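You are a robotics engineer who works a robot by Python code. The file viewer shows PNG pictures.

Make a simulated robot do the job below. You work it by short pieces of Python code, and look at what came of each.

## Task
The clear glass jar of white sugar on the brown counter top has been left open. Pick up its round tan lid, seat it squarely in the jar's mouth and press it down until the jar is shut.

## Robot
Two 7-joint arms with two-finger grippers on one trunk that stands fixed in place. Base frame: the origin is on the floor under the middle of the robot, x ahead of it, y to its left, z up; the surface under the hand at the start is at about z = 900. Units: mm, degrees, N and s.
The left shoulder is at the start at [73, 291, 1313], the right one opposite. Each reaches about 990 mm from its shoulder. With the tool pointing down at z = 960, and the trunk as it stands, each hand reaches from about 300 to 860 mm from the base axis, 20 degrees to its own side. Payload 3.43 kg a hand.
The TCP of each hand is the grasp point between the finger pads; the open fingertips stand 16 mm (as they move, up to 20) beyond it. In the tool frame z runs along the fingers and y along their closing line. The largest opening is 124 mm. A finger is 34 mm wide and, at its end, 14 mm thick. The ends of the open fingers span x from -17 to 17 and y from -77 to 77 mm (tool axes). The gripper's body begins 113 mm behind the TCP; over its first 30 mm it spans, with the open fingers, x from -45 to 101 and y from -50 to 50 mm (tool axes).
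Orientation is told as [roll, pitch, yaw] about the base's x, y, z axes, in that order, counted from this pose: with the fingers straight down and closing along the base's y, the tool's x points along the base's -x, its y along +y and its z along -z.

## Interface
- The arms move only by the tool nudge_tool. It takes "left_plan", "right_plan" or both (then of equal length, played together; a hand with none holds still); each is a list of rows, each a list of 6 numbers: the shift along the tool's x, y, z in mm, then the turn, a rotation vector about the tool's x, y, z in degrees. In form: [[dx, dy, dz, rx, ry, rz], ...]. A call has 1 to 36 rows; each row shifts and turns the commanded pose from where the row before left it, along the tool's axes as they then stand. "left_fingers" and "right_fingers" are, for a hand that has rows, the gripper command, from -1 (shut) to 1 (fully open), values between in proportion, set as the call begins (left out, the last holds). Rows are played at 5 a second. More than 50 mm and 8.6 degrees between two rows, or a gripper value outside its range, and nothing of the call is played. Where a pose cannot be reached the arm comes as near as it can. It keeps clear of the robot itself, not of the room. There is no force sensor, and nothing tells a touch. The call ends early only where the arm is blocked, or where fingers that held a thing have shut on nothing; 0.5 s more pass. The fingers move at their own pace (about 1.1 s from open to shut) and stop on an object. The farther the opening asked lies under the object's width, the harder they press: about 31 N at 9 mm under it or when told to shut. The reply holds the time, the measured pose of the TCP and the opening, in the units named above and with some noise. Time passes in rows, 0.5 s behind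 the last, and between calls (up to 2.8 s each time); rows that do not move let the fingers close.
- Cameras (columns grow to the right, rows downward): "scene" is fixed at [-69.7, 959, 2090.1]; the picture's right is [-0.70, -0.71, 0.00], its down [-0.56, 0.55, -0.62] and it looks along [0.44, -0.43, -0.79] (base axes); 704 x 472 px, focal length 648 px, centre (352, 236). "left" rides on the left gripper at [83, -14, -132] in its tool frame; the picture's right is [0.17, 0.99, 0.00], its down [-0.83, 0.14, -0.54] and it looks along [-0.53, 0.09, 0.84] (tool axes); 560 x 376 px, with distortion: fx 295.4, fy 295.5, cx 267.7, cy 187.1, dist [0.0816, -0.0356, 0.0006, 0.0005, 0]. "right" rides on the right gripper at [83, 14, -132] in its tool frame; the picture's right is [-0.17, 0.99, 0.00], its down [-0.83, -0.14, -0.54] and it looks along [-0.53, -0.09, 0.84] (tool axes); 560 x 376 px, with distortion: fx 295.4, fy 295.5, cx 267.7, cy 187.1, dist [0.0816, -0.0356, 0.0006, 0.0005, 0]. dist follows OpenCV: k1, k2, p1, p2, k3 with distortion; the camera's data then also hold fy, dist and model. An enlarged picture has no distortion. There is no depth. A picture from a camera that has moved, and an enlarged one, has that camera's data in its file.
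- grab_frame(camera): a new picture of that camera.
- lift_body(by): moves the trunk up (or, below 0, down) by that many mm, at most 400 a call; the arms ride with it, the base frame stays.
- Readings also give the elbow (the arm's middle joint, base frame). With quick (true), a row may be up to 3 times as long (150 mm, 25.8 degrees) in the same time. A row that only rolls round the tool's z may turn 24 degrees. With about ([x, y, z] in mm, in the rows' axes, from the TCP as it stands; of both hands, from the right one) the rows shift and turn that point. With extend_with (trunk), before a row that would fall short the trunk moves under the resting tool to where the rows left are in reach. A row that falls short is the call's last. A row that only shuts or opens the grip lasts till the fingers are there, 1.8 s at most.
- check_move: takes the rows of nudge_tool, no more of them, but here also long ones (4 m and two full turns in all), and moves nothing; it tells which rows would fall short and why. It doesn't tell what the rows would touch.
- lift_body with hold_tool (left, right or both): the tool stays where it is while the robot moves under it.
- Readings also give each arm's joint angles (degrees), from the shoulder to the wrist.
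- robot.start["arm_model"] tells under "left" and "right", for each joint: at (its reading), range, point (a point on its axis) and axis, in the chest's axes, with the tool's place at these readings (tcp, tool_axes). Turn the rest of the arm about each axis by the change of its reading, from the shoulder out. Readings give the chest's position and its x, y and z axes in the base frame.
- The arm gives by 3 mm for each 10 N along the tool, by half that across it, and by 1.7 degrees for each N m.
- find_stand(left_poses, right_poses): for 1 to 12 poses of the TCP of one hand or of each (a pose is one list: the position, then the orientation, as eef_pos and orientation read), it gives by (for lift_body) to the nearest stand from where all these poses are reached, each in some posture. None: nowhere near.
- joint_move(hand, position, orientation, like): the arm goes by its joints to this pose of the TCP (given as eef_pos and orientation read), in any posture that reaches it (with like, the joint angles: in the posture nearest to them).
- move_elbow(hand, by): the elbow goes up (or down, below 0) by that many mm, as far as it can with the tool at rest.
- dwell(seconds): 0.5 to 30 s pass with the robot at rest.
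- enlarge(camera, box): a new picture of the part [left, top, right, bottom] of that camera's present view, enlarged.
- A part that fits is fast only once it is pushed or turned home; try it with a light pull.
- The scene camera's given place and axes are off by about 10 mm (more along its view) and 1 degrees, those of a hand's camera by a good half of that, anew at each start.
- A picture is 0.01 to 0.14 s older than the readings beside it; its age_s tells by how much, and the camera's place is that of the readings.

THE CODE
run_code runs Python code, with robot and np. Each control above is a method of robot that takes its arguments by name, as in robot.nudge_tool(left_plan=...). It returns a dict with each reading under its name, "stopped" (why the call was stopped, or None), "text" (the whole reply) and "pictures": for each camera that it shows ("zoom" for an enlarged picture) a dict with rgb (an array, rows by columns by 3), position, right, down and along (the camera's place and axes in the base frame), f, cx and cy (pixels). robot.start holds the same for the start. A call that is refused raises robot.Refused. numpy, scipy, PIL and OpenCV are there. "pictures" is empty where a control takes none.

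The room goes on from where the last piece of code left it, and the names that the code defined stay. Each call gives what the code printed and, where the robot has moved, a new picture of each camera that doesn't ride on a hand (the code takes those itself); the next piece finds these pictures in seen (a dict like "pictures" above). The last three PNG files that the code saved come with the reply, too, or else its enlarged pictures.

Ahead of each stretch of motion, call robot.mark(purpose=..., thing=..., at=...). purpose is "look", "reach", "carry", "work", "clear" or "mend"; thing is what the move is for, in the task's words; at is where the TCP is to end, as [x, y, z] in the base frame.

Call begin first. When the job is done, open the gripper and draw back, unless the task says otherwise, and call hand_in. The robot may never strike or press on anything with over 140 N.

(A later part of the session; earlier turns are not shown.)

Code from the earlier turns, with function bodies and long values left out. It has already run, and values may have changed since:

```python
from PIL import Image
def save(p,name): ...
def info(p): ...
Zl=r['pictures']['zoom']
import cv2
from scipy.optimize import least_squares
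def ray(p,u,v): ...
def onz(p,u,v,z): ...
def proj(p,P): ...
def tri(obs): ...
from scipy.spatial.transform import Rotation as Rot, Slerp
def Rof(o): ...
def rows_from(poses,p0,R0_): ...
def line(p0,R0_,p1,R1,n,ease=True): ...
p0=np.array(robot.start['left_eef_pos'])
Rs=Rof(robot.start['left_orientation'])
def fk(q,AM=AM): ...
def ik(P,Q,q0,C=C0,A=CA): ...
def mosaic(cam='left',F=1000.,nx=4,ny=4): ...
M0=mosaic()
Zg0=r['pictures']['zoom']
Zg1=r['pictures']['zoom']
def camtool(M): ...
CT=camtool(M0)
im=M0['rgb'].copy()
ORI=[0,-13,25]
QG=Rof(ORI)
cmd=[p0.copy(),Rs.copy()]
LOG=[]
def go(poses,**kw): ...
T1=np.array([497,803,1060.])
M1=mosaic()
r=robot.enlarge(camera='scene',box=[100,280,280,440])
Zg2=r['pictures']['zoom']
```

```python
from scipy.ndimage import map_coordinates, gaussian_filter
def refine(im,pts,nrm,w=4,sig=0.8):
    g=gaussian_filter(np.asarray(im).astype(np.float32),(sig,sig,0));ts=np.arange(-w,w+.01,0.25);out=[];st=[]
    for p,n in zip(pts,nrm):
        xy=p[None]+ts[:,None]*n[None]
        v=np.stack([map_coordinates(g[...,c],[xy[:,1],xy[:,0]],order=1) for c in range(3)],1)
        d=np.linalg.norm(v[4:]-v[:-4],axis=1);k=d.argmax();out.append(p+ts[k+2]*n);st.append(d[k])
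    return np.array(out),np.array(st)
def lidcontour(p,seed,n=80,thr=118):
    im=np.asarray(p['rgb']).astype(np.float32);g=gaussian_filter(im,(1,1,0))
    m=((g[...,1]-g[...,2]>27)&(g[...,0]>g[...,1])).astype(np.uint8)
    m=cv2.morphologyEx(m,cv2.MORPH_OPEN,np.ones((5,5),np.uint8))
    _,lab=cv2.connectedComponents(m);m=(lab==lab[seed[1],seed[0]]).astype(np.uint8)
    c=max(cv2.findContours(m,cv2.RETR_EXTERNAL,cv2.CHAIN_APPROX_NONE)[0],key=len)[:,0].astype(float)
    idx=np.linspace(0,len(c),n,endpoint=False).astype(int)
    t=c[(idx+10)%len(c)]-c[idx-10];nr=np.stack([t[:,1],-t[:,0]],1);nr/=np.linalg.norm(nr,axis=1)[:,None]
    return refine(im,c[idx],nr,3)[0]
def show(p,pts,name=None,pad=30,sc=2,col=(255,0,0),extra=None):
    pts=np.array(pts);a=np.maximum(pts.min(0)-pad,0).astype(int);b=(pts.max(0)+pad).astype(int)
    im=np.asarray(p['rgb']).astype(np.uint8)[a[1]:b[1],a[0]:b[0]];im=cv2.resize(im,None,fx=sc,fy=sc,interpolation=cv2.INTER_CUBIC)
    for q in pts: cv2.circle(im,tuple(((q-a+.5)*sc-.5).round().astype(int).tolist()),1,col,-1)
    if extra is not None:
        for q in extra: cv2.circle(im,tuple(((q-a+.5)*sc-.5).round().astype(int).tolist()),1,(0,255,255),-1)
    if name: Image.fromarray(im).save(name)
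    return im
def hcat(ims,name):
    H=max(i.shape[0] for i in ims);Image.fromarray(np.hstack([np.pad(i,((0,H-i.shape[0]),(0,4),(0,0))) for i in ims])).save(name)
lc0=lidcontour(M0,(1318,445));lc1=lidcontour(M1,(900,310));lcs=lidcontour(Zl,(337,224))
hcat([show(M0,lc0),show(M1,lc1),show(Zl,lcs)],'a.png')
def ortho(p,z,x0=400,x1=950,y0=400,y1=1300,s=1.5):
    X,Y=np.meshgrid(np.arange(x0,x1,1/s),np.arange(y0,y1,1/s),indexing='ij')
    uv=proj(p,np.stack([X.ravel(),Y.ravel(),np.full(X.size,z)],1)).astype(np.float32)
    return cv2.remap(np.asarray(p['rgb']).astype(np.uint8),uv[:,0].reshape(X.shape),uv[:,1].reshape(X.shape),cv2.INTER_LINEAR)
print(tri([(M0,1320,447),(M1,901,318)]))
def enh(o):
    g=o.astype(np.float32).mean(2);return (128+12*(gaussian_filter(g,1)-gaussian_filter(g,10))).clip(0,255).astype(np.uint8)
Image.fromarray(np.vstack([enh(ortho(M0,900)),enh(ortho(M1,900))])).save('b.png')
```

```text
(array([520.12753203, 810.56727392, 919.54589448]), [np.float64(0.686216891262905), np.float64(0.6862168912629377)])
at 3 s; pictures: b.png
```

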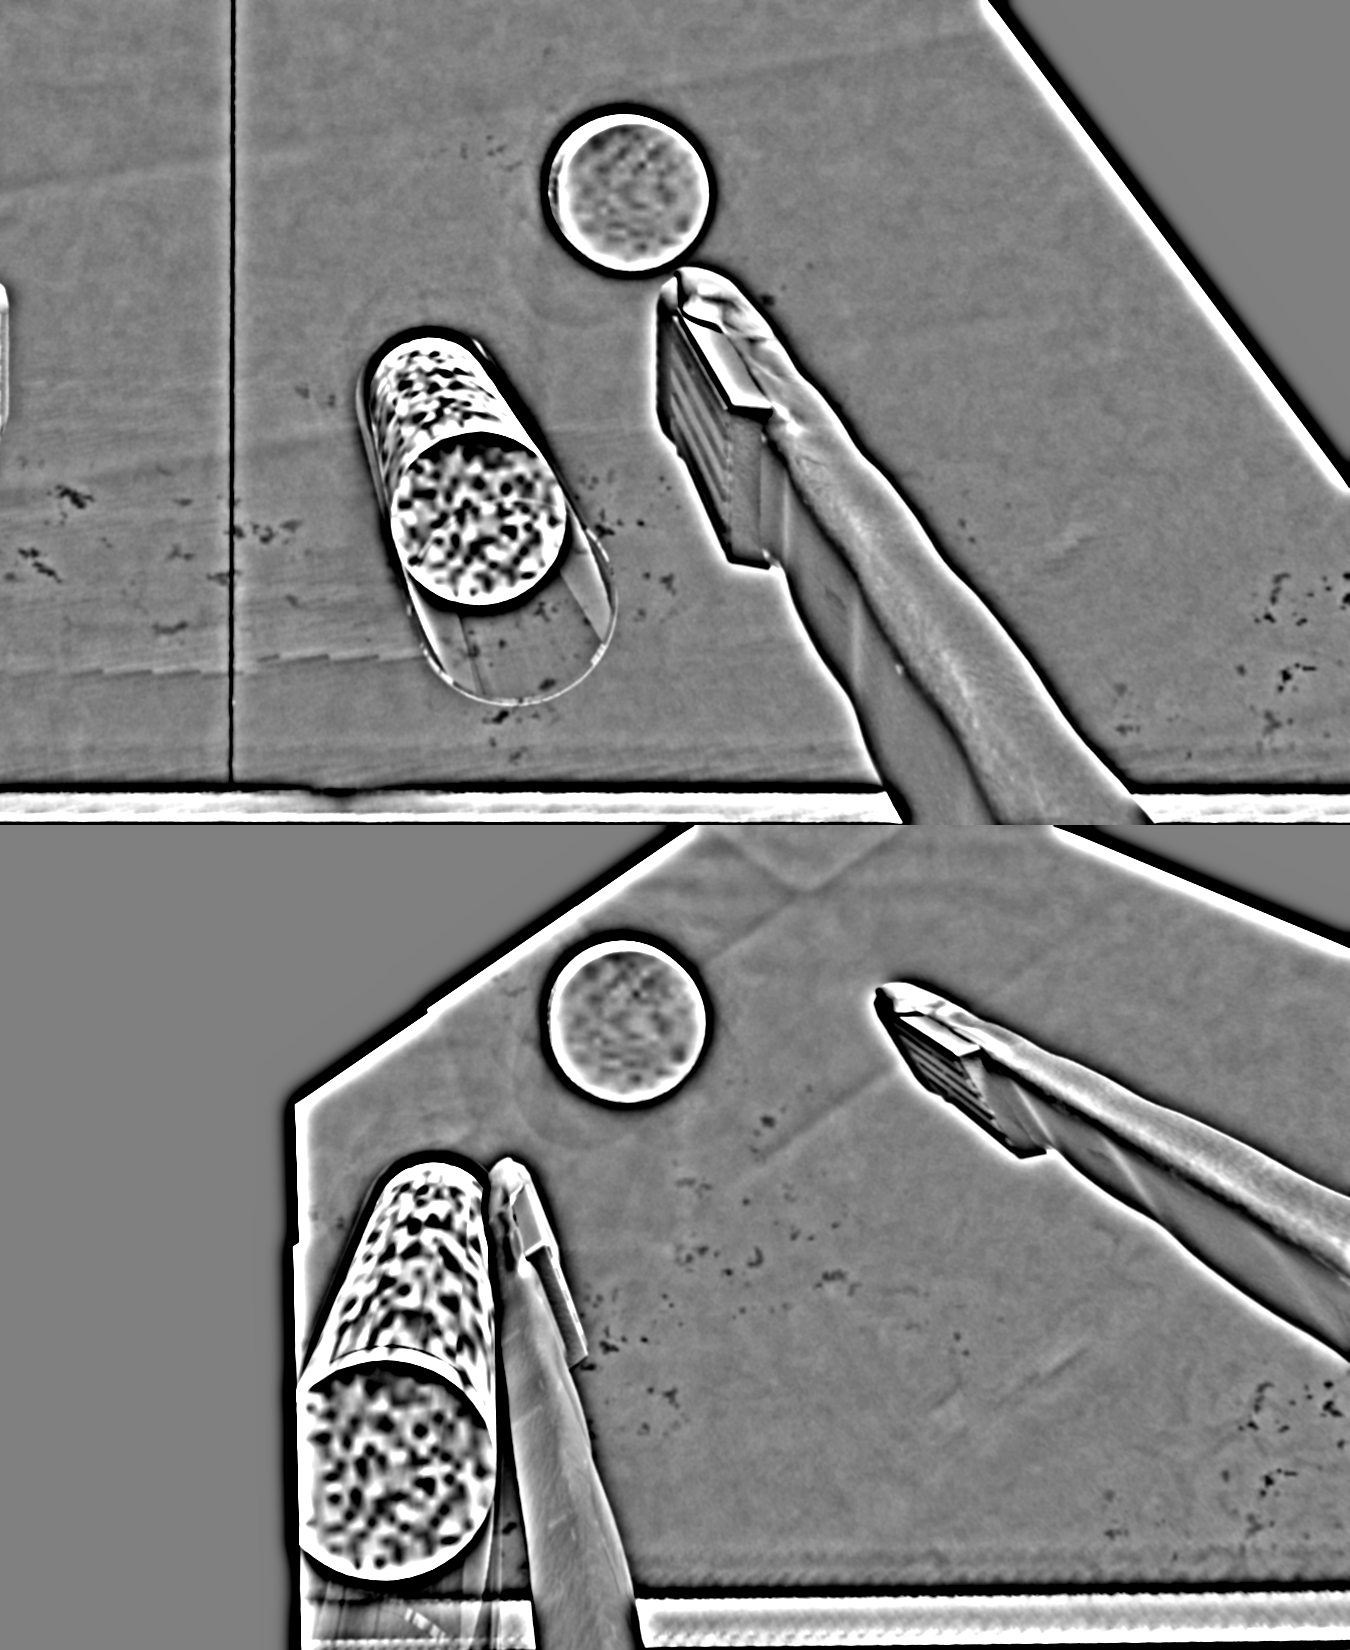

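```python
def patch(p,P,h,s=2.):
    o=ortho(p,P[2],P[0]-h-15,P[0]+h+15.01,P[1]-h-15,P[1]+h+15.01,s).astype(np.float32).mean(2)
    o=gaussian_filter(o,1.5)-gaussian_filter(o,8);k=int(15*s);return o[k:-k,k:-k]
def match(pA,pB,P,h=12,srch=16,s=2.,clip=6):
    a=patch(pA,P,h,s).clip(-clip,clip);b=patch(pB,P,h+srch,s).clip(-clip,clip)
    c=cv2.matchTemplate(b,a,cv2.TM_CCOEFF_NORMED);i,j=np.unravel_index(c.argmax(),c.shape)
    di=dj=0
    if 0<i<c.shape[0]-1 and 0<j<c.shape[1]-1:
        di=.5*(c[i-1,j]-c[i+1,j])/(c[i-1,j]-2*c[i,j]+c[i+1,j]);dj=.5*(c[i,j-1]-c[i,j+1])/(c[i,j-1]-2*c[i,j]+c[i,j+1])
    d=np.array([(i+di)/s-srch,(j+dj)/s-srch,0])
    return proj(pA,P)[0],proj(pB,np.array(P)+d)[0],c.max(),d
FE=[]
for (u,v,h) in [(775,293,7),(637,520,9),(662,588,16),(965,530,14),(1272,597,20),(1293,675,16),(1272,725,14),(1125,710,20),(1065,548,20),(510,160,10)]:
    P=np.array([400+v/1.5,400+u/1.5,900]);a,b,c,d=match(M0,M1,P,h);print(P.round(),round(c,2),d.round(1))
    if c>0.6: FE.append(dict(kind='counter',P=P,obs={0:a,1:b}))
for dx,dy in[(0,0),(20,0),(-20,0),(0,20),(0,-20)]:
    P=np.array([520+dx,810.5+dy,919.5]);a,b,c,d=match(M0,M1,P,12,5);print('lid',P.round(),round(c,2),d.round(1))
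    if c>0.6: FE.append(dict(kind='lid',P=P,obs={0:a,1:b}))
Xs,e=tri([(M0,1050,722),(M1,185,660)]);print(Xs,e)
for dx,dy in[(0,0),(20,0),(-20,0),(0,20),(0,-15)]:
    P=onz(M0,1050,722,Xs[2])+[dx,dy,0];a,b,c,d=match(M0,M1,P,12,10,clip=30);print('sug',P.round(),round(c,2),d.round(1))
    if c>0.6: FE.append(dict(kind='sugar',P=P,obs={0:a,1:b}))
Image.fromarray(cv2.resize(M0['rgb'][540:880,930:1190],None,fx=4,fy=4,interpolation=cv2.INTER_CUBIC)).save('c.png')
hcat([cv2.resize(M1['rgb'][390:720,430:600],None,fx=4,fy=4,interpolation=cv2.INTER_CUBIC),cv2.resize(M1['rgb'][510:840,1240:1440],None,fx=4,fy=4,interpolation=cv2.INTER_CUBIC)],'d.png')
hcat([show(M0,lc0),show(M1,lc1),show(Zl,lcs)],'a1.png')
```

```text
[595. 917. 900.] 0.99 [-2.3 -0.1  0. ]
[747. 825. 900.] 0.96 [-5.7  2.5  0. ]
[792. 841. 900.] 0.95 [-7.1  2.3  0. ]
[ 753. 1043.  900.] 0.81 [-7.9 -3.6  0. ]
[ 798. 1248.  900.] 0.91 [-11.4 -11.1   0. ]
[ 850. 1262.  900.] 0.95 [-13.3 -11.9   0. ]
[ 883. 1248.  900.] 0.92 [-15.1 -11.9   0. ]
[ 873. 1150.  900.] 0.87 [-13.5  -7.7   0. ]
[ 765. 1110.  900.] 0.55 [-7.9 -4.7  0. ]
[507. 740. 900.] 0.91 [0.6 3.  0. ]
lid [520. 810. 920.] 0.91 [0.5 0.4 0. ]
lid [540. 810. 920.] 0.95 [0.2 0.7 0. ]
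lid [500. 810. 920.] 0.87 [0.5 0.5 0. ]
lid [520. 830. 920.] 0.89 [0.4 0.5 0. ]
lid [520. 790. 920.] 0.94 [0.7 0.5 0. ]
[670.04440605 688.9666836  999.18464652] [np.float64(1.1204869135077444), np.float64(1.1204869135075826)]
sug [669. 688. 999.] 0.98 [2.3 0.  0. ]
sug [689. 688. 999.] 0.99 [1.8 0.4 0. ]
sug [649. 688. 999.] 0.99 [ 2.2 -0.1  0. ]
sug [669. 708. 999.] 0.97 [1.8 0.2 0. ]
sug [669. 673. 999.] 0.98 [ 2.2 -0.   0. ]
at 3 s; pictures: c.png, d.png
```

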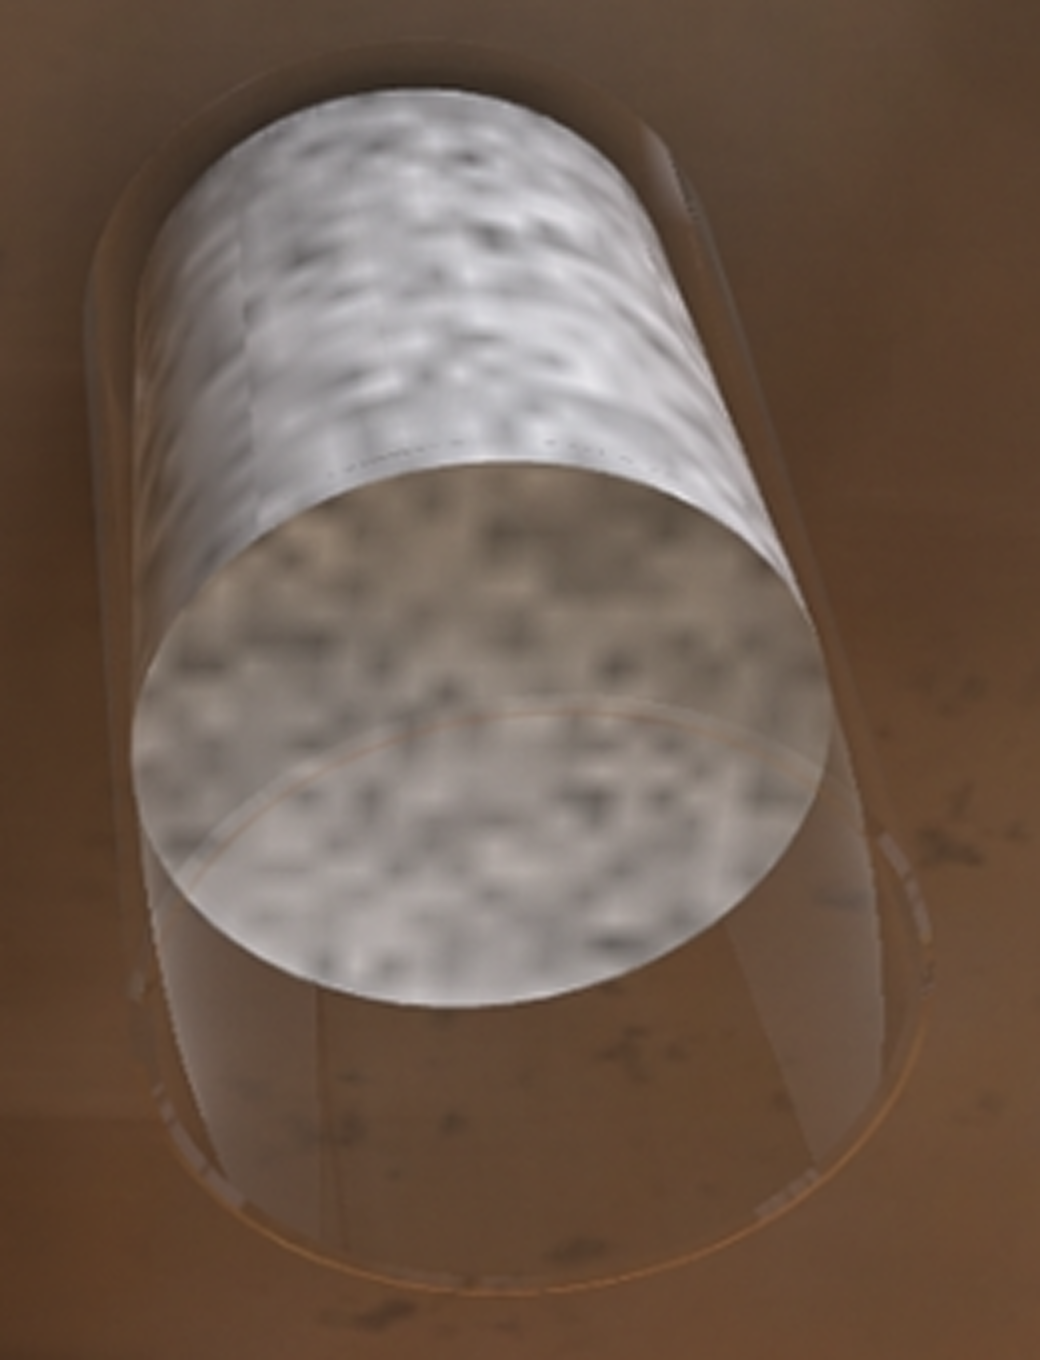

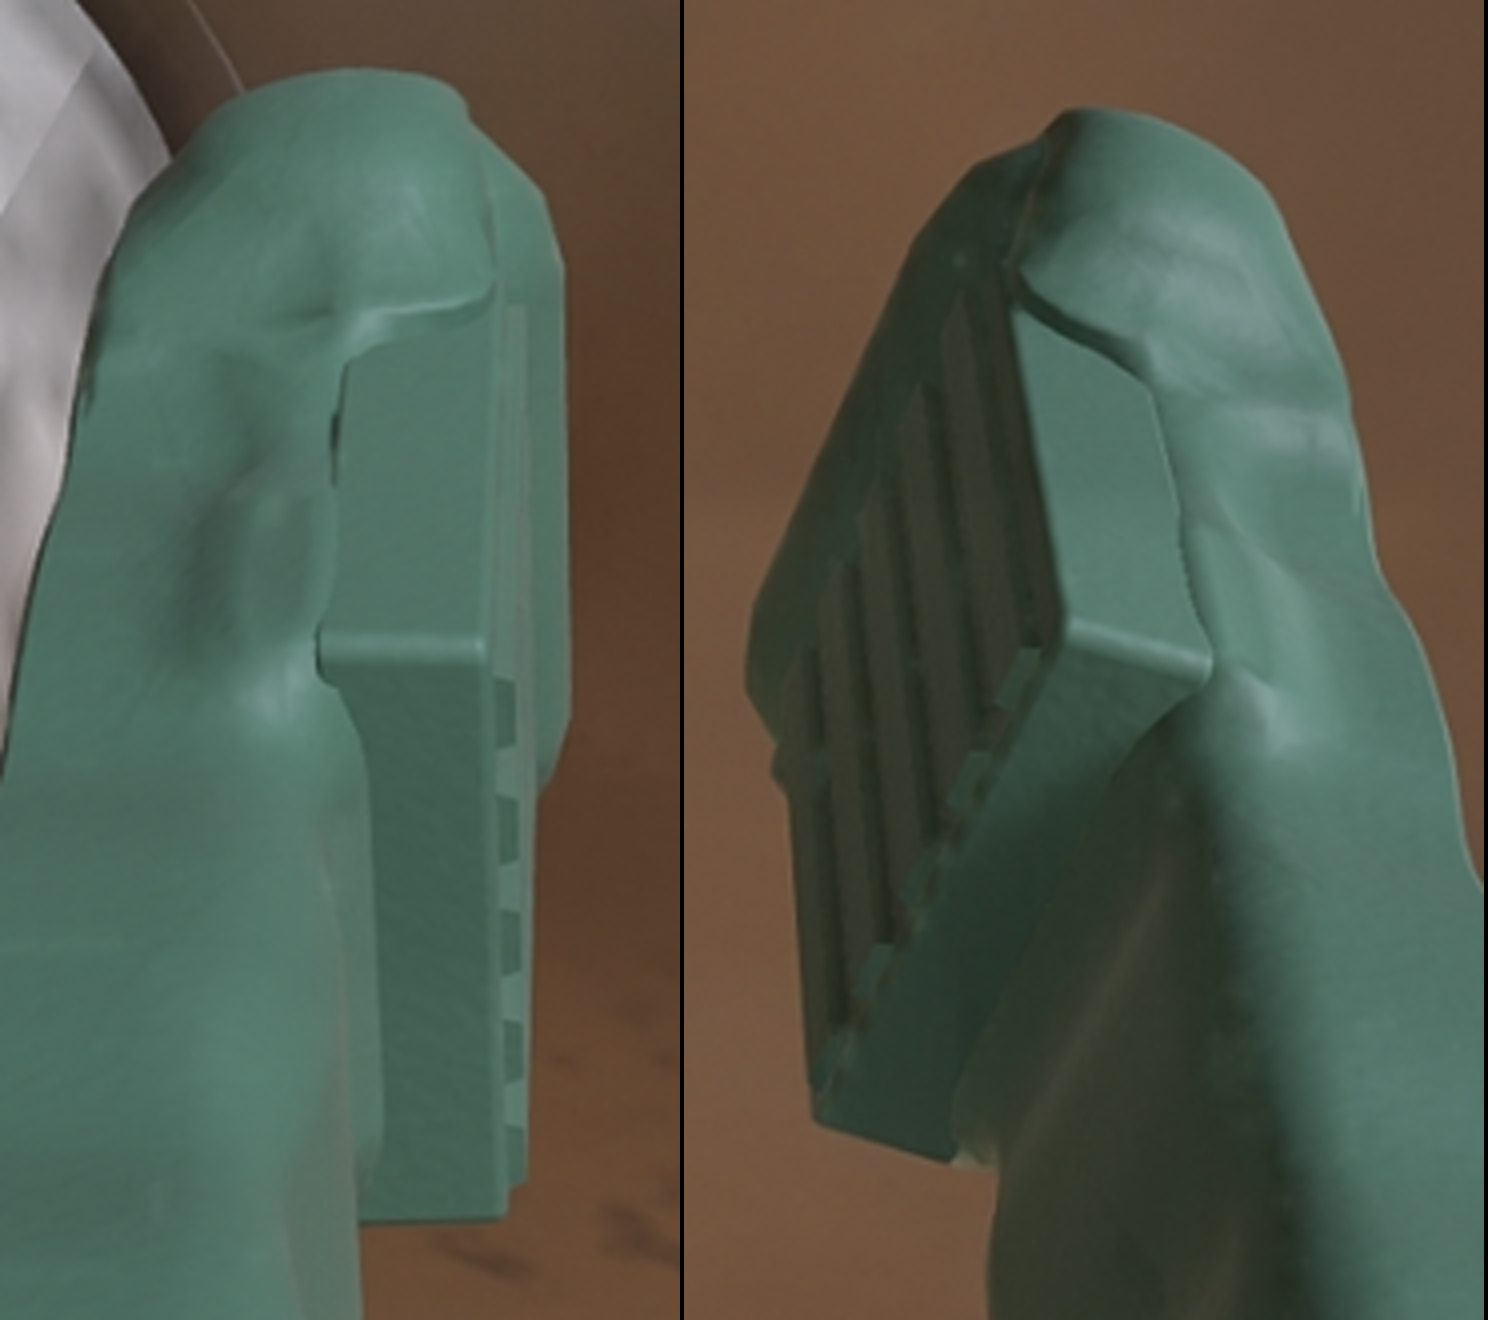

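```python
def circ(c,R,a0=0,a1=360,n=60):
    a=np.radians(np.linspace(a0,a1,n,endpoint=False));return np.stack([c[0]+R*np.cos(a),c[1]+R*np.sin(a),np.full(n,c[2])],1)
def snap(p,c,R,w=6,a0=0,a1=360,n=60):
    a=proj(p,circ(c,R,a0,a1,n));t=proj(p,circ(c,R,a0+.5,a1+.5,n))-a;nr=np.stack([t[:,1],-t[:,0]],1);nr/=np.linalg.norm(nr,axis=1)[:,None]
    H,W=np.asarray(p['rgb']).shape[:2];ok=(a[:,0]>40)&(a[:,0]<W-45)&(a[:,1]>30)&(a[:,1]<H-30)
    q,s=refine(p['rgb'],a[ok],nr[ok],w);return q
def fitcirc(P):
    f=lambda x:np.hypot(P[:,0]-x[0],P[:,1]-x[1])-x[2]
    s=least_squares(f,[*P.mean(0)[:2],45],loss='soft_l1',f_scale=0.3);return s.x,np.median(abs(s.fun))
c4=lambda L:np.array([[930+(u+.5)/4-.5,540+(v+.5)/4-.5] for u,v in L])
x,_=fitcirc(np.array([onz(M0,*q,999) for q in c4([(133,750),(510,461),(831,700),(450,1008),(250,533),(700,930)])]));print(x)
sc0=snap(M0,[x[0],x[1],999],x[2],3);print(fitcirc(np.array([onz(M0,*q,999) for q in sc0])))
sc1=snap(M1,[x[0]+2.1,x[1],999],x[2],5);print(fitcirc(np.array([onz(M1,*q,999) for q in sc1])))
rim0=c4([(570,711),(400,733),(260,812),(700,724),(790,765),(926,1000),(880,1120),(760,1232),(520,1295),(330,1260),(190,1160)])
VIEWS=[M0,M1];LC={0:lc0,1:lc1};SC={0:sc0,1:sc1}
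SYM=[((550.6,550.9),(1335.1,666.1)),((556.4,693.6),(1272.1,789.4)),((509.4,549.6),(1371.9,675.4)),((552.9,462.1),(1323.4,578.4))]
def camR(p): 
    U,_,Vt=np.linalg.svd(np.stack([p['right'],p['down'],p['along']],1));return U@Vt
def adj(p,mount,dv=np.zeros(6)):
    R=camR(p);pos=np.array(p['position'])+R@mount[:3]+dv[:3]
    R=Rot.from_rotvec(dv[3:],degrees=True).as_matrix()@R@Rot.from_rotvec(mount[3:],degrees=True).as_matrix()
    q=dict(p);q.update(position=pos,right=R[:,0],down=R[:,1],along=R[:,2]);return q
def rays(p,uv):
    uv=np.atleast_2d(uv);d=p['along'][None]+((uv[:,0]-p['cx'])/p['f'])[:,None]*p['right'][None]+((uv[:,1]-p['cy'])/p['f'])[:,None]*p['down'][None]
    return d/np.linalg.norm(d,axis=1)[:,None]
def onzs(p,uv,z):
    d=rays(p,uv);return p['position']+d*((z-p['position'][2])/d[:,2])[:,None]
def lidres(p,uv,c,R,th,fr=2.,nrm=np.array([0,0,1.])):
    d=rays(p,uv);o=p['position']-np.array(c);hs=np.linspace(0.5,-th-.5,60)
    t=(hs[None]-o@nrm)/(d@nrm)[:,None];P=o+d[:,None]*t[...,None]
    rr=np.linalg.norm(P-hs[None,:,None]*nrm,axis=2);a=rr-(R-fr);b=(abs(hs+th/2)-(th/2-fr))[None]+0*a
    sd=np.hypot(np.maximum(a,0),np.maximum(b,0))+np.minimum(np.maximum(a,b),0)-fr
    return sd.min(1)
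def BA(verbose=True):
    nv=len(VIEWS)
    def unpack(x):
        return x[:6],x[6:6+6*nv].reshape(nv,6),x[6+6*nv:6+6*nv+12],x[18+6*nv:].reshape(3,3)
    def f(x):
        m,dv,g,sy=unpack(x);zc,lx,ly,lz,lR,lt,jx,jy,sz,sR,rz,rR=g
        V=[adj(v,m,d) for v,d in zip(VIEWS,dv)];res=[m[:3]/4,m[3:]/0.6,(dv[:,:3]/0.7).ravel(),(dv[:,3:]/0.12).ravel()]
        for e in FE:
            z={'counter':zc,'lid':lz,'sugar':sz}[e['kind']]
            P=np.array([onzs(V[k],uv,z)[0] for k,uv in e['obs'].items()]);Pm=P.mean(0)
            for k,uv in e['obs'].items(): res.append((proj(V[k],Pm)[0]-uv)/0.7)
        for k,uv in LC.items(): res.append(lidres(V[k],uv,[lx,ly,lz],lR,lt)/0.5)
        for k,uv in SC.items():
            P=onzs(V[k],uv,sz);res.append((np.hypot(P[:,0]-jx,P[:,1]-jy)-sR)/0.5)
        P=onzs(V[0],rim0,rz);res.append((np.hypot(P[:,0]-jx,P[:,1]-jy)-rR)/1.)
        ct=adj(CT,m);PS=[sy[0],sy[0]*[-1,1,1],sy[1],sy[2]]
        for P,(a,b) in zip(PS,SYM): res+= [(proj(ct,P*[1,-1,1])[0]-a)/1.5,(proj(ct,P)[0]-b)/1.5]
        return np.concatenate(res)
    x0=np.r_[np.zeros(6+6*nv),900,520,810,920,50,12,670,689,999,44,1050,48,12,55,-12,12,62,-12,12,62,10]
    s=least_squares(f,x0,loss='soft_l1',x_scale='jac');m,dv,g,sy=unpack(s.x)
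    sd=np.sqrt(np.diag(np.linalg.inv(s.jac.T@s.jac)));ms,_,gs,_=unpack(sd)
    if verbose:
        np.set_printoptions(suppress=True,precision=2,linewidth=150)
        print('rms',np.sqrt(np.mean(s.fun**2)));print('mount',m,ms);print('cam in tool',adj(CT,m)['position']);print(dv);print('zc,lx,ly,lz,lR,lt,jx,jy,sz,sR,rz,rR');print(g);print(gs);print(sy)
    return m,dv,g,sy
m,dv,g,sy=BA()
```

```text
[671.77888552 688.40865964  47.18294433]
(array([671.93767153, 688.45353802,  47.08306817]), np.float64(0.18866752622632887))
(array([674.76068402, 688.37881257,  46.82423009]), np.float64(0.24295423201778732))
rms 0.41337314939043734
mount [-4.83 -0.31 -0.95 -0.79 -0.04 -0.15] [0.46 2.84 3.23 0.14 0.17 0.08]
cam in tool [  82.96  -18.89 -132.63]
[[ 0.05  0.09  0.01  0.04  0.03  0.06]
 [-0.05 -0.09 -0.01  0.02 -0.04 -0.06]]
zc,lx,ly,lz,lR,lt,jx,jy,sz,sR,rz,rR
[ 891.83  531.85  811.17  917.15   50.07   15.76  677.79  685.07 1003.73   47.35 1057.67   48.95]
[4.2  2.31 1.71 4.11 0.22 0.51 2.55 1.68 3.85 0.18 3.84 0.41]
[[ 11.97  54.77 -16.26]
 [ 12.2   59.68 -17.8 ]
 [ 12.86  61.69   8.36]]
at 3 s; pictures: none, as the robot has not moved
```

```python
fwd=np.array([np.cos(np.radians(25)),np.sin(np.radians(25)),0]);lat=np.array([-fwd[1],fwd[0],0])
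T2=np.array([g[1],g[2],g[3]+5.5])-3.5*fwd-np.array([0.8,0.5,1.0])
robot.mark(purpose='reach',thing='round tan lid',at=T2.tolist())
r=go(line(cmd[0],cmd[1],T2,QG,7))
M2=mosaic();save(M2,'m2.png');print({k:M2[k] for k in('position','right','down','along')})
print(T2+QG@CT['position'],QG@CT['along'])
r=robot.enlarge(camera='scene',box=[120,350,240,440]); Zg3=r['pictures']['zoom']; save(Zg3,'zg3.png')
```

```text
stopped None cmd [527.9 809.2 921.7]
  time 4.6
  left_eef_pos [528.5, 808.0, 921.0]
  left_orientation [0.3, -12.9, 24.7]
  left_grip_width 124.1
  left_joint angles [-37.1, 117.5, 13.6, 62.0, -33.4, 26.1, 125.6]
  chest position [53.8, -0.4, 1321.5]
{'position': array([ 434.2,  750.4, 1031.3]), 'right': array([-0.56,  0.83, -0.03]), 'down': array([0.57, 0.41, 0.71]), 'along': array([ 0.6 ,  0.38, -0.7 ])}
[ 433.58  749.77 1031.6 ] [ 0.6   0.38 -0.7 ]
at 5 s; pictures: scene, m2.png, zg3.png
```

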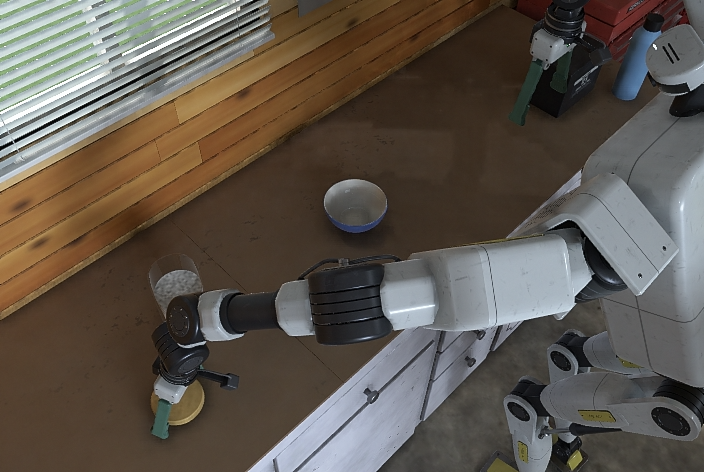

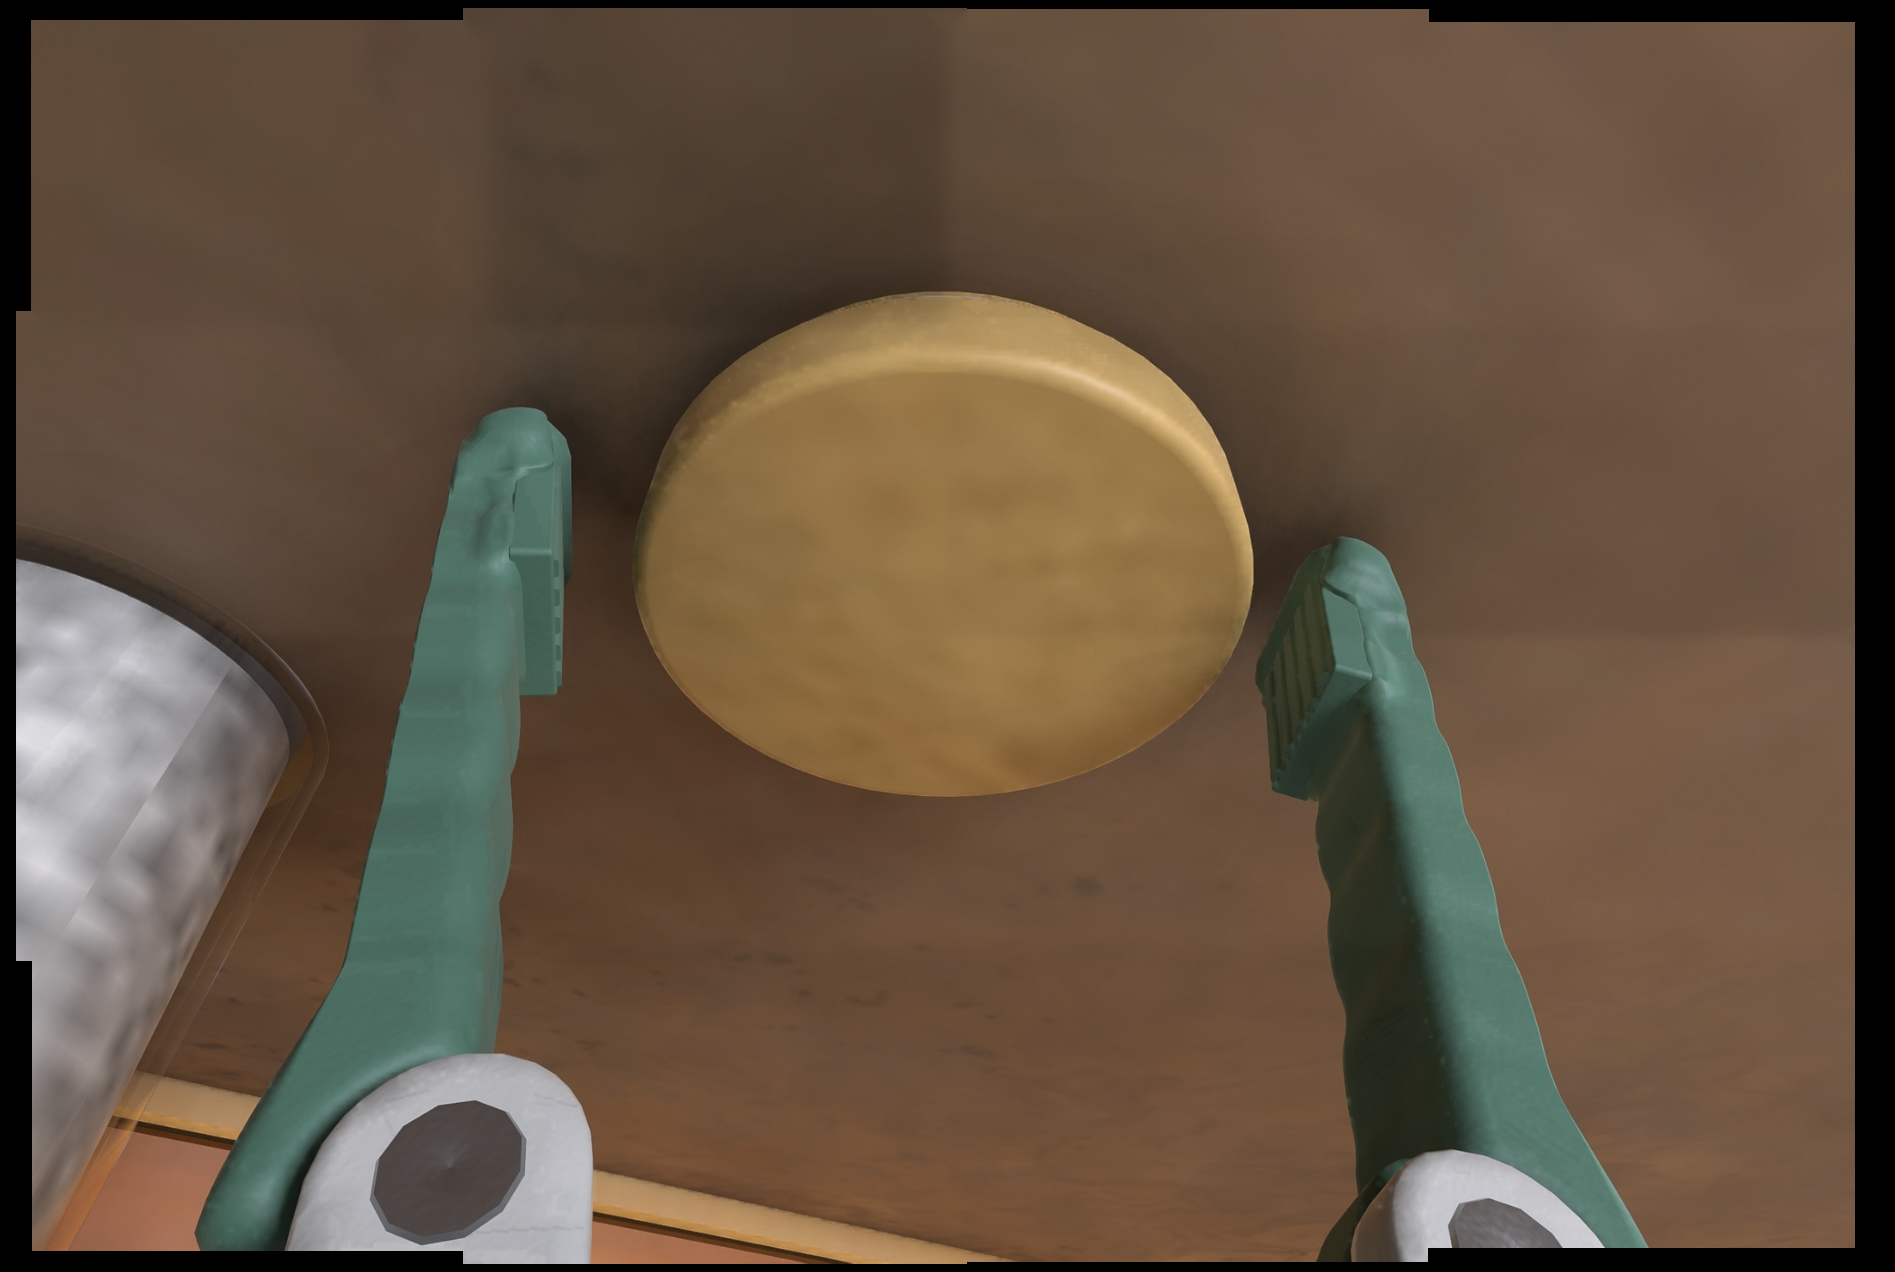

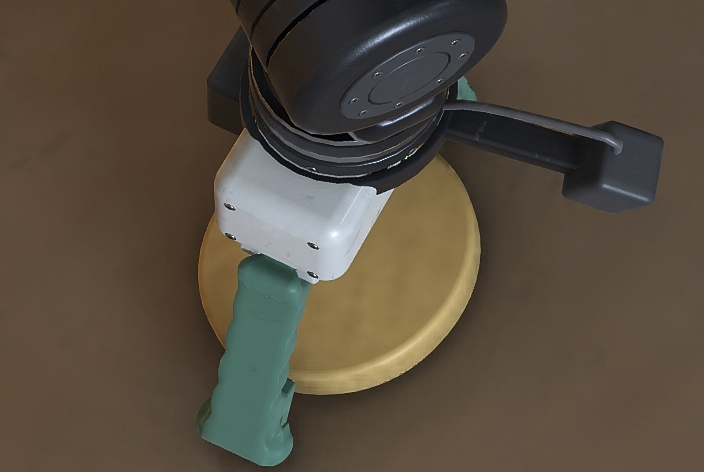

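```python
def lidsil(p,c,R,th,fr=2.,nrm=np.array([0,0,1.]),n=100):
    e1=np.cross(nrm,[0,1,0]);e1/=np.linalg.norm(e1);e2=np.cross(nrm,e1);a=np.linspace(0,2*np.pi,360);pts=[]
    for b in np.linspace(0,np.pi/2,6):
        for h in(-fr+fr*np.sin(b),-th+fr-fr*np.sin(b)):
            rr=R-fr+fr*np.cos(b);pts.append(np.array(c)+h*nrm+rr*(np.cos(a)[:,None]*e1+np.sin(a)[:,None]*e2))
    h=cv2.convexHull(proj(p,np.vstack(pts)).astype(np.float32))[:,0].astype(float);h=np.vstack([h,h[:1]])
    s=np.r_[0,np.cumsum(np.linalg.norm(np.diff(h,axis=0),axis=1))];t=np.linspace(0,s[-1],n,endpoint=False)
    q=np.stack([np.interp(t,s,h[:,0]),np.interp(t,s,h[:,1])],1);d=np.roll(q,-1,0)-np.roll(q,1,0);nr=np.stack([d[:,1],-d[:,0]],1)
    return q,nr/np.linalg.norm(nr,axis=1)[:,None]
A2=adj(M2,m);A1=adj(M1,m,dv[1])
q,nr=lidsil(A2,g[1:4],g[4],g[5]);lc2,st=refine(M2['rgb'],q,nr,10);show(M2,lc2,'e.png',sc=2,extra=q)
for e in FE:
    if e['kind']=='sugar' or 2 in e['obs']:continue
    P=onzs(A1,e['obs'][1],g[0] if e['kind']=='counter' else g[3])[0]
    a,b,c,d=match(A1,A2,P,12,6);print(e['kind'],P,round(c,2),d)
    if c>0.75:e['obs'][2]=b
for P in([690,895,g[0]],[702,955,g[0]],[640,862,g[0]]):
    a,b,c,d=match(A1,A2,np.array(P),14,6);print(P,round(c,2),d)
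    if c>0.75:FE.append(dict(kind='counter',P=P,obs={1:a,2:b}))
VIEWS=[M0,M1,M2];LC[2]=lc2
m,dv,g,sy=BA()
def intool(V,P): 
    ct=adj(CT,m);return ct['position']+camR(ct)@(camR(V).T@(np.array(P)-V['position']))
A2=adj(M2,m,dv[2]);print('lid top centre in tool',intool(A2,g[1:4]))
ct=adj(CT,m)
def symtri(a,b): return least_squares(lambda P:np.r_[proj(ct,P*[1,-1,1])[0]-a,proj(ct,P)[0]-b],[0,60,0]).x
print('tip near',symtri((520,407),(1352,539)),'far',symtri((572,570),(1256,680)),'inner tip',symtri((566,439),(1313,551)))
```

```text
counter [607.26 921.75 891.83] 0.98 [0.74 1.   0.  ]
counter [764.01 828.84 891.83] 0.96 [0.7  1.07 0.  ]
counter [811.18 846.42 891.83] 0.96 [0.47 1.06 0.  ]
counter [ 770.29 1053.94  891.83] 0.87 [0.41 1.11 0.  ]
counter [ 816.35 1265.76  891.83] 0.29 [0.36 0.14 0.  ]
counter [ 870.96 1281.41  891.83] -0.03 [6. 6. 0.]
counter [ 905.14 1267.16  891.83] 0.01 [-6.  6.  0.]
counter [ 895.05 1165.8   891.83] 0.84 [-0.3  -0.42  0.  ]
counter [516.81 740.14 891.83] 0.67 [0.75 0.87 0.  ]
lid [528.04 809.27 917.15] 0.78 [1.22 1.91 0.  ]
lid [548.32 809.65 917.15] 0.96 [0.82 1.51 0.  ]
lid [507.58 809.32 917.15] 0.82 [0.89 1.18 0.  ]
lid [528.06 829.82 917.15] 0.63 [1.17 1.55 0.  ]
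lid [528.29 788.95 917.15] 0.91 [1.01 1.32 0.  ]
[690, 895, np.float64(891.832492541927)] 0.66 [1.13 1.52 0.  ]
[702, 955, np.float64(891.832492541927)] 0.85 [0.64 1.22 0.  ]
[640, 862, np.float64(891.832492541927)] 0.85 [1.   0.82 0.  ]
rms 0.4463459414971255
mount [-4.98 -0.56 -1.19 -0.86  0.01 -0.16] [0.4  2.82 3.21 0.11 0.15 0.08]
cam in tool [  83.28  -19.09 -132.7 ]
[[ 0.04  0.13 -0.    0.04  0.04  0.05]
 [ 0.22  0.38  0.09  0.   -0.03 -0.06]
 [-0.26 -0.61 -0.08  0.01 -0.01  0.02]]
zc,lx,ly,lz,lR,lt,jx,jy,sz,sR,rz,rR
[ 892.09  532.06  811.64  917.46   50.01   16.38  678.11  685.49 1003.92   47.41 1057.81   49.03]
[3.81 2.07 1.51 3.75 0.15 0.36 2.23 1.55 3.62 0.15 3.65 0.39]
[[ 12.01  54.9  -16.17]
 [ 12.22  59.84 -17.68]
 [ 12.92  61.79   8.41]]
lid top centre in tool [-3.94  0.88  4.43]
tip near [15.39 70.49 20.66] far [-10.56  60.92  13.86] inner tip [14.47 61.44 14.35]
at 5 s; pictures: e.png
```

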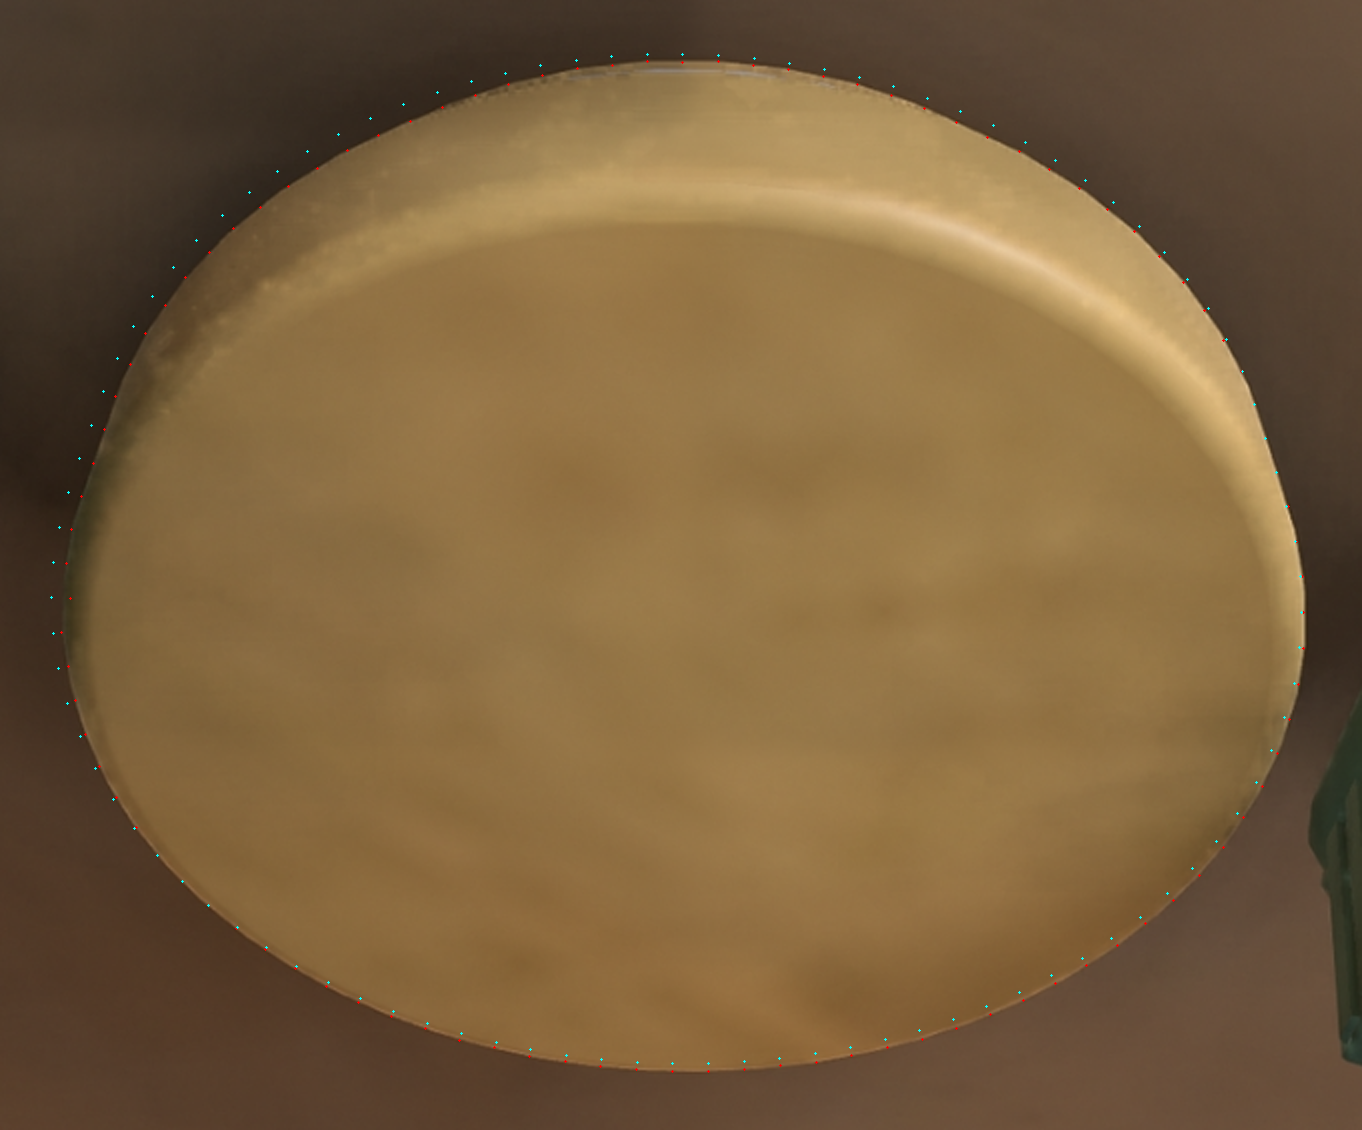

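```python
T3=cmd[0]+1.0*fwd+0.8*lat+[0,0,-0.5]
robot.mark(purpose='reach',thing='round tan lid',at=T3.tolist())
r=go([(T3,QG)],left_fingers=-1)
M3=mosaic();save(M3,'m3.png');print(M3['position'])
r=robot.enlarge(camera='scene',box=[120,350,240,440]); Zg4=r['pictures']['zoom']; save(Zg4,'zg4.png')
```

```text
stopped None cmd [528.4 810.3 921.2]
  time 5.5
  left_eef_pos [529.3, 809.8, 921.5]
  left_orientation [0.3, -12.9, 24.9]
  left_grip_width 102.1
  left_joint angles [-37.3, 117.5, 13.8, 61.8, -33.4, 26.1, 125.8]
  chest position [53.7, -0.5, 1321.5]
[ 434.9  750.7 1033.3]
at 6 s; pictures: scene, m3.png, zg4.png
```

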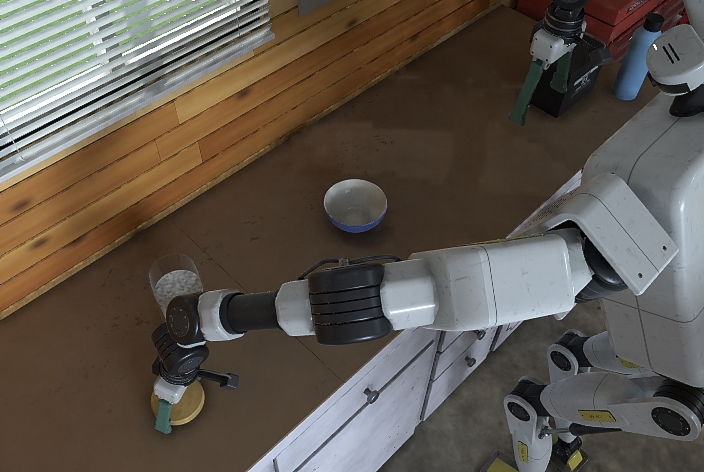

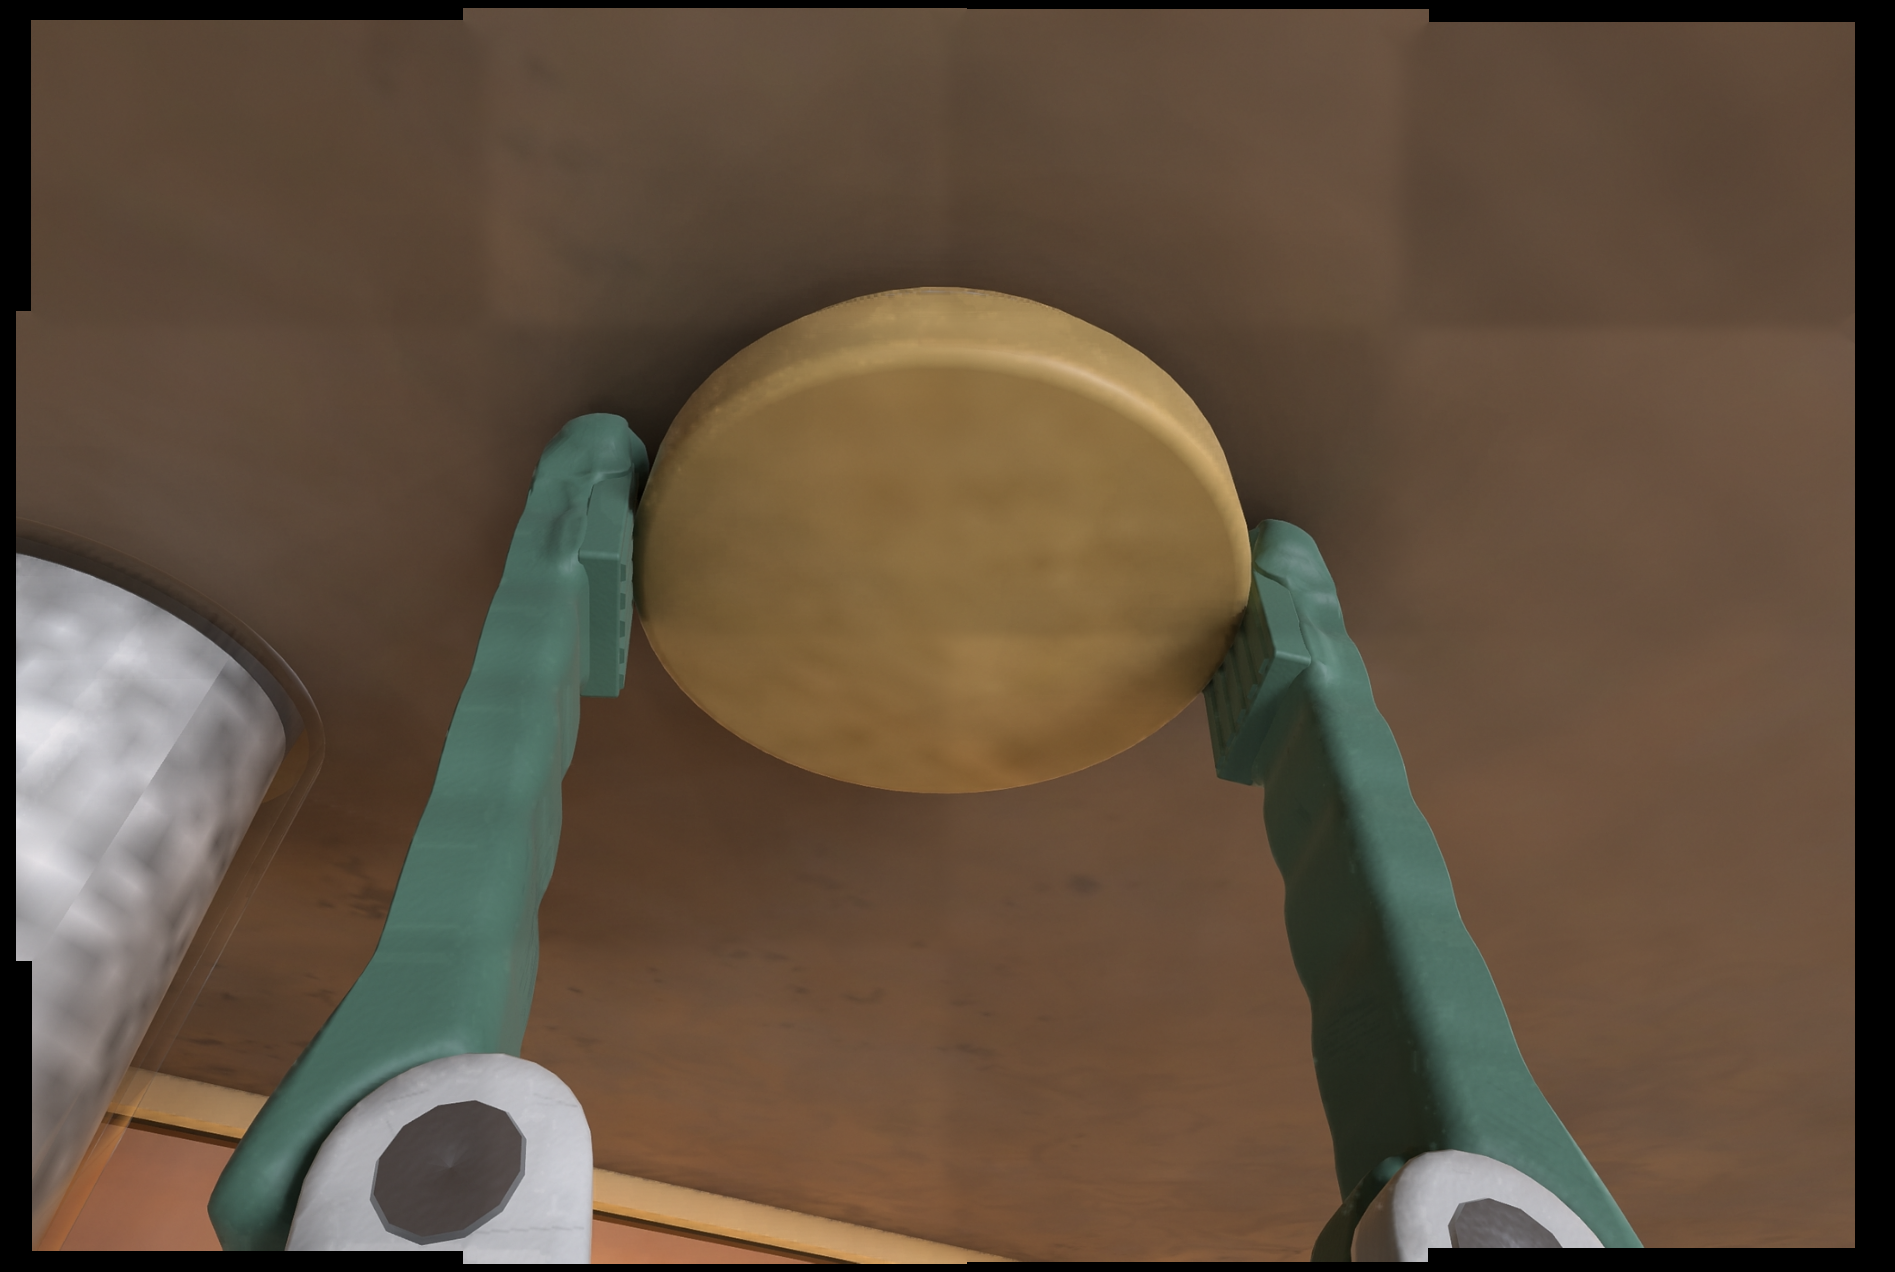

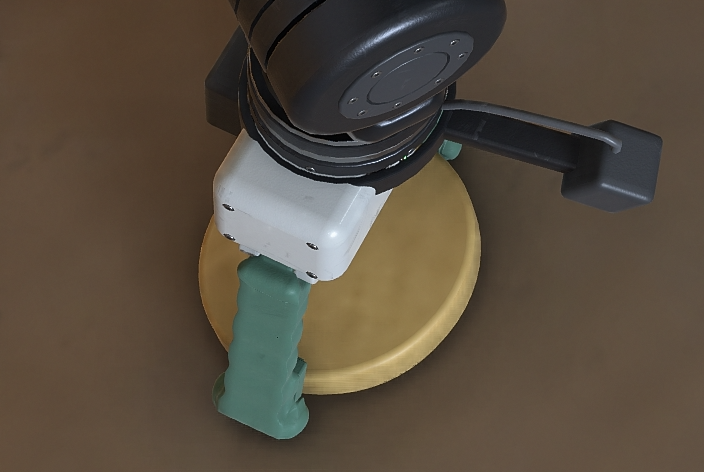

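```python
D=np.array([g[6]-g[1],g[7]-g[2],0]);T4=cmd[0]+D;T4[2]=1110
B=np.array([cmd[0],cmd[0]+[0,0,200],cmd[0]+0.2*D+[0,0,215],T4])
t=np.linspace(0,1,400)[:,None];C=(1-t)**3*B[0]+3*t*(1-t)**2*B[1]+3*t*t*(1-t)*B[2]+t**3*B[3]
s=np.r_[0,np.cumsum(np.linalg.norm(np.diff(C,axis=0),axis=1))];u=np.arange(1,14)/13;u=0.3*u+0.7*(3*u*u-2*u**3)
P=np.stack([np.interp(u*s[-1],s,C[:,k]) for k in range(3)],1)
gap=np.hypot(P[:,0]-T4[0],P[:,1]-T4[1])-120;up=P[:,2]-1088;print(np.c_[P,gap,up].round())
assert (np.maximum(gap,up)>18).all()
chk=robot.check_move(left_plan=rows_from([(p,QG) for p in P]+[(T4-[0,0,55],QG)],*cmd))['text'];print(chk)
assert 'every row' in chk
robot.mark(purpose='carry',thing='round tan lid',at=T4.tolist())
r=go([(p,QG) for p in P])
M4=mosaic();save(M4,'m4.png');print(M4['position'],T4+QG@CT['position'])
r=robot.enlarge(camera='scene',box=[110,220,240,345]); Zg5=r['pictures']['zoom']; save(Zg5,'zg5.png')
```

```text
[[ 528.  810.  933.   73. -155.]
 [ 529.  810.  953.   73. -135.]
 [ 529.  809.  978.   72. -110.]
 [ 531.  808. 1008.   69.  -80.]
 [ 535.  805. 1041.   64.  -47.]
 [ 543.  797. 1074.   53.  -14.]
 [ 560.  783. 1103.   32.   15.]
 [ 584.  762. 1117.   -1.   29.]
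 [ 609.  741. 1120.  -34.   32.]
 [ 632.  721. 1118.  -64.   30.]
 [ 651.  705. 1115.  -89.   27.]
 [ 665.  692. 1112. -108.   24.]
 [ 674.  684. 1110. -120.   22.]]
every row is in reach
stopped None cmd [ 674.5  684.2 1110. ]
  time 8.6
  left_eef_pos [673.8, 684.1, 1110.1]
  left_orientation [-0.2, -13.0, 25.1]
  left_grip_width 102.1
  left_joint angles [-29.4, 139.6, 17.2, 54.6, -48.9, 40.1, 134.0]
  chest position [54.7, -0.8, 1322.7]
[ 580.5  625.5 1220.5] [ 580.21  624.77 1219.95]
at 9 s; pictures: scene, m4.png, zg5.png
```

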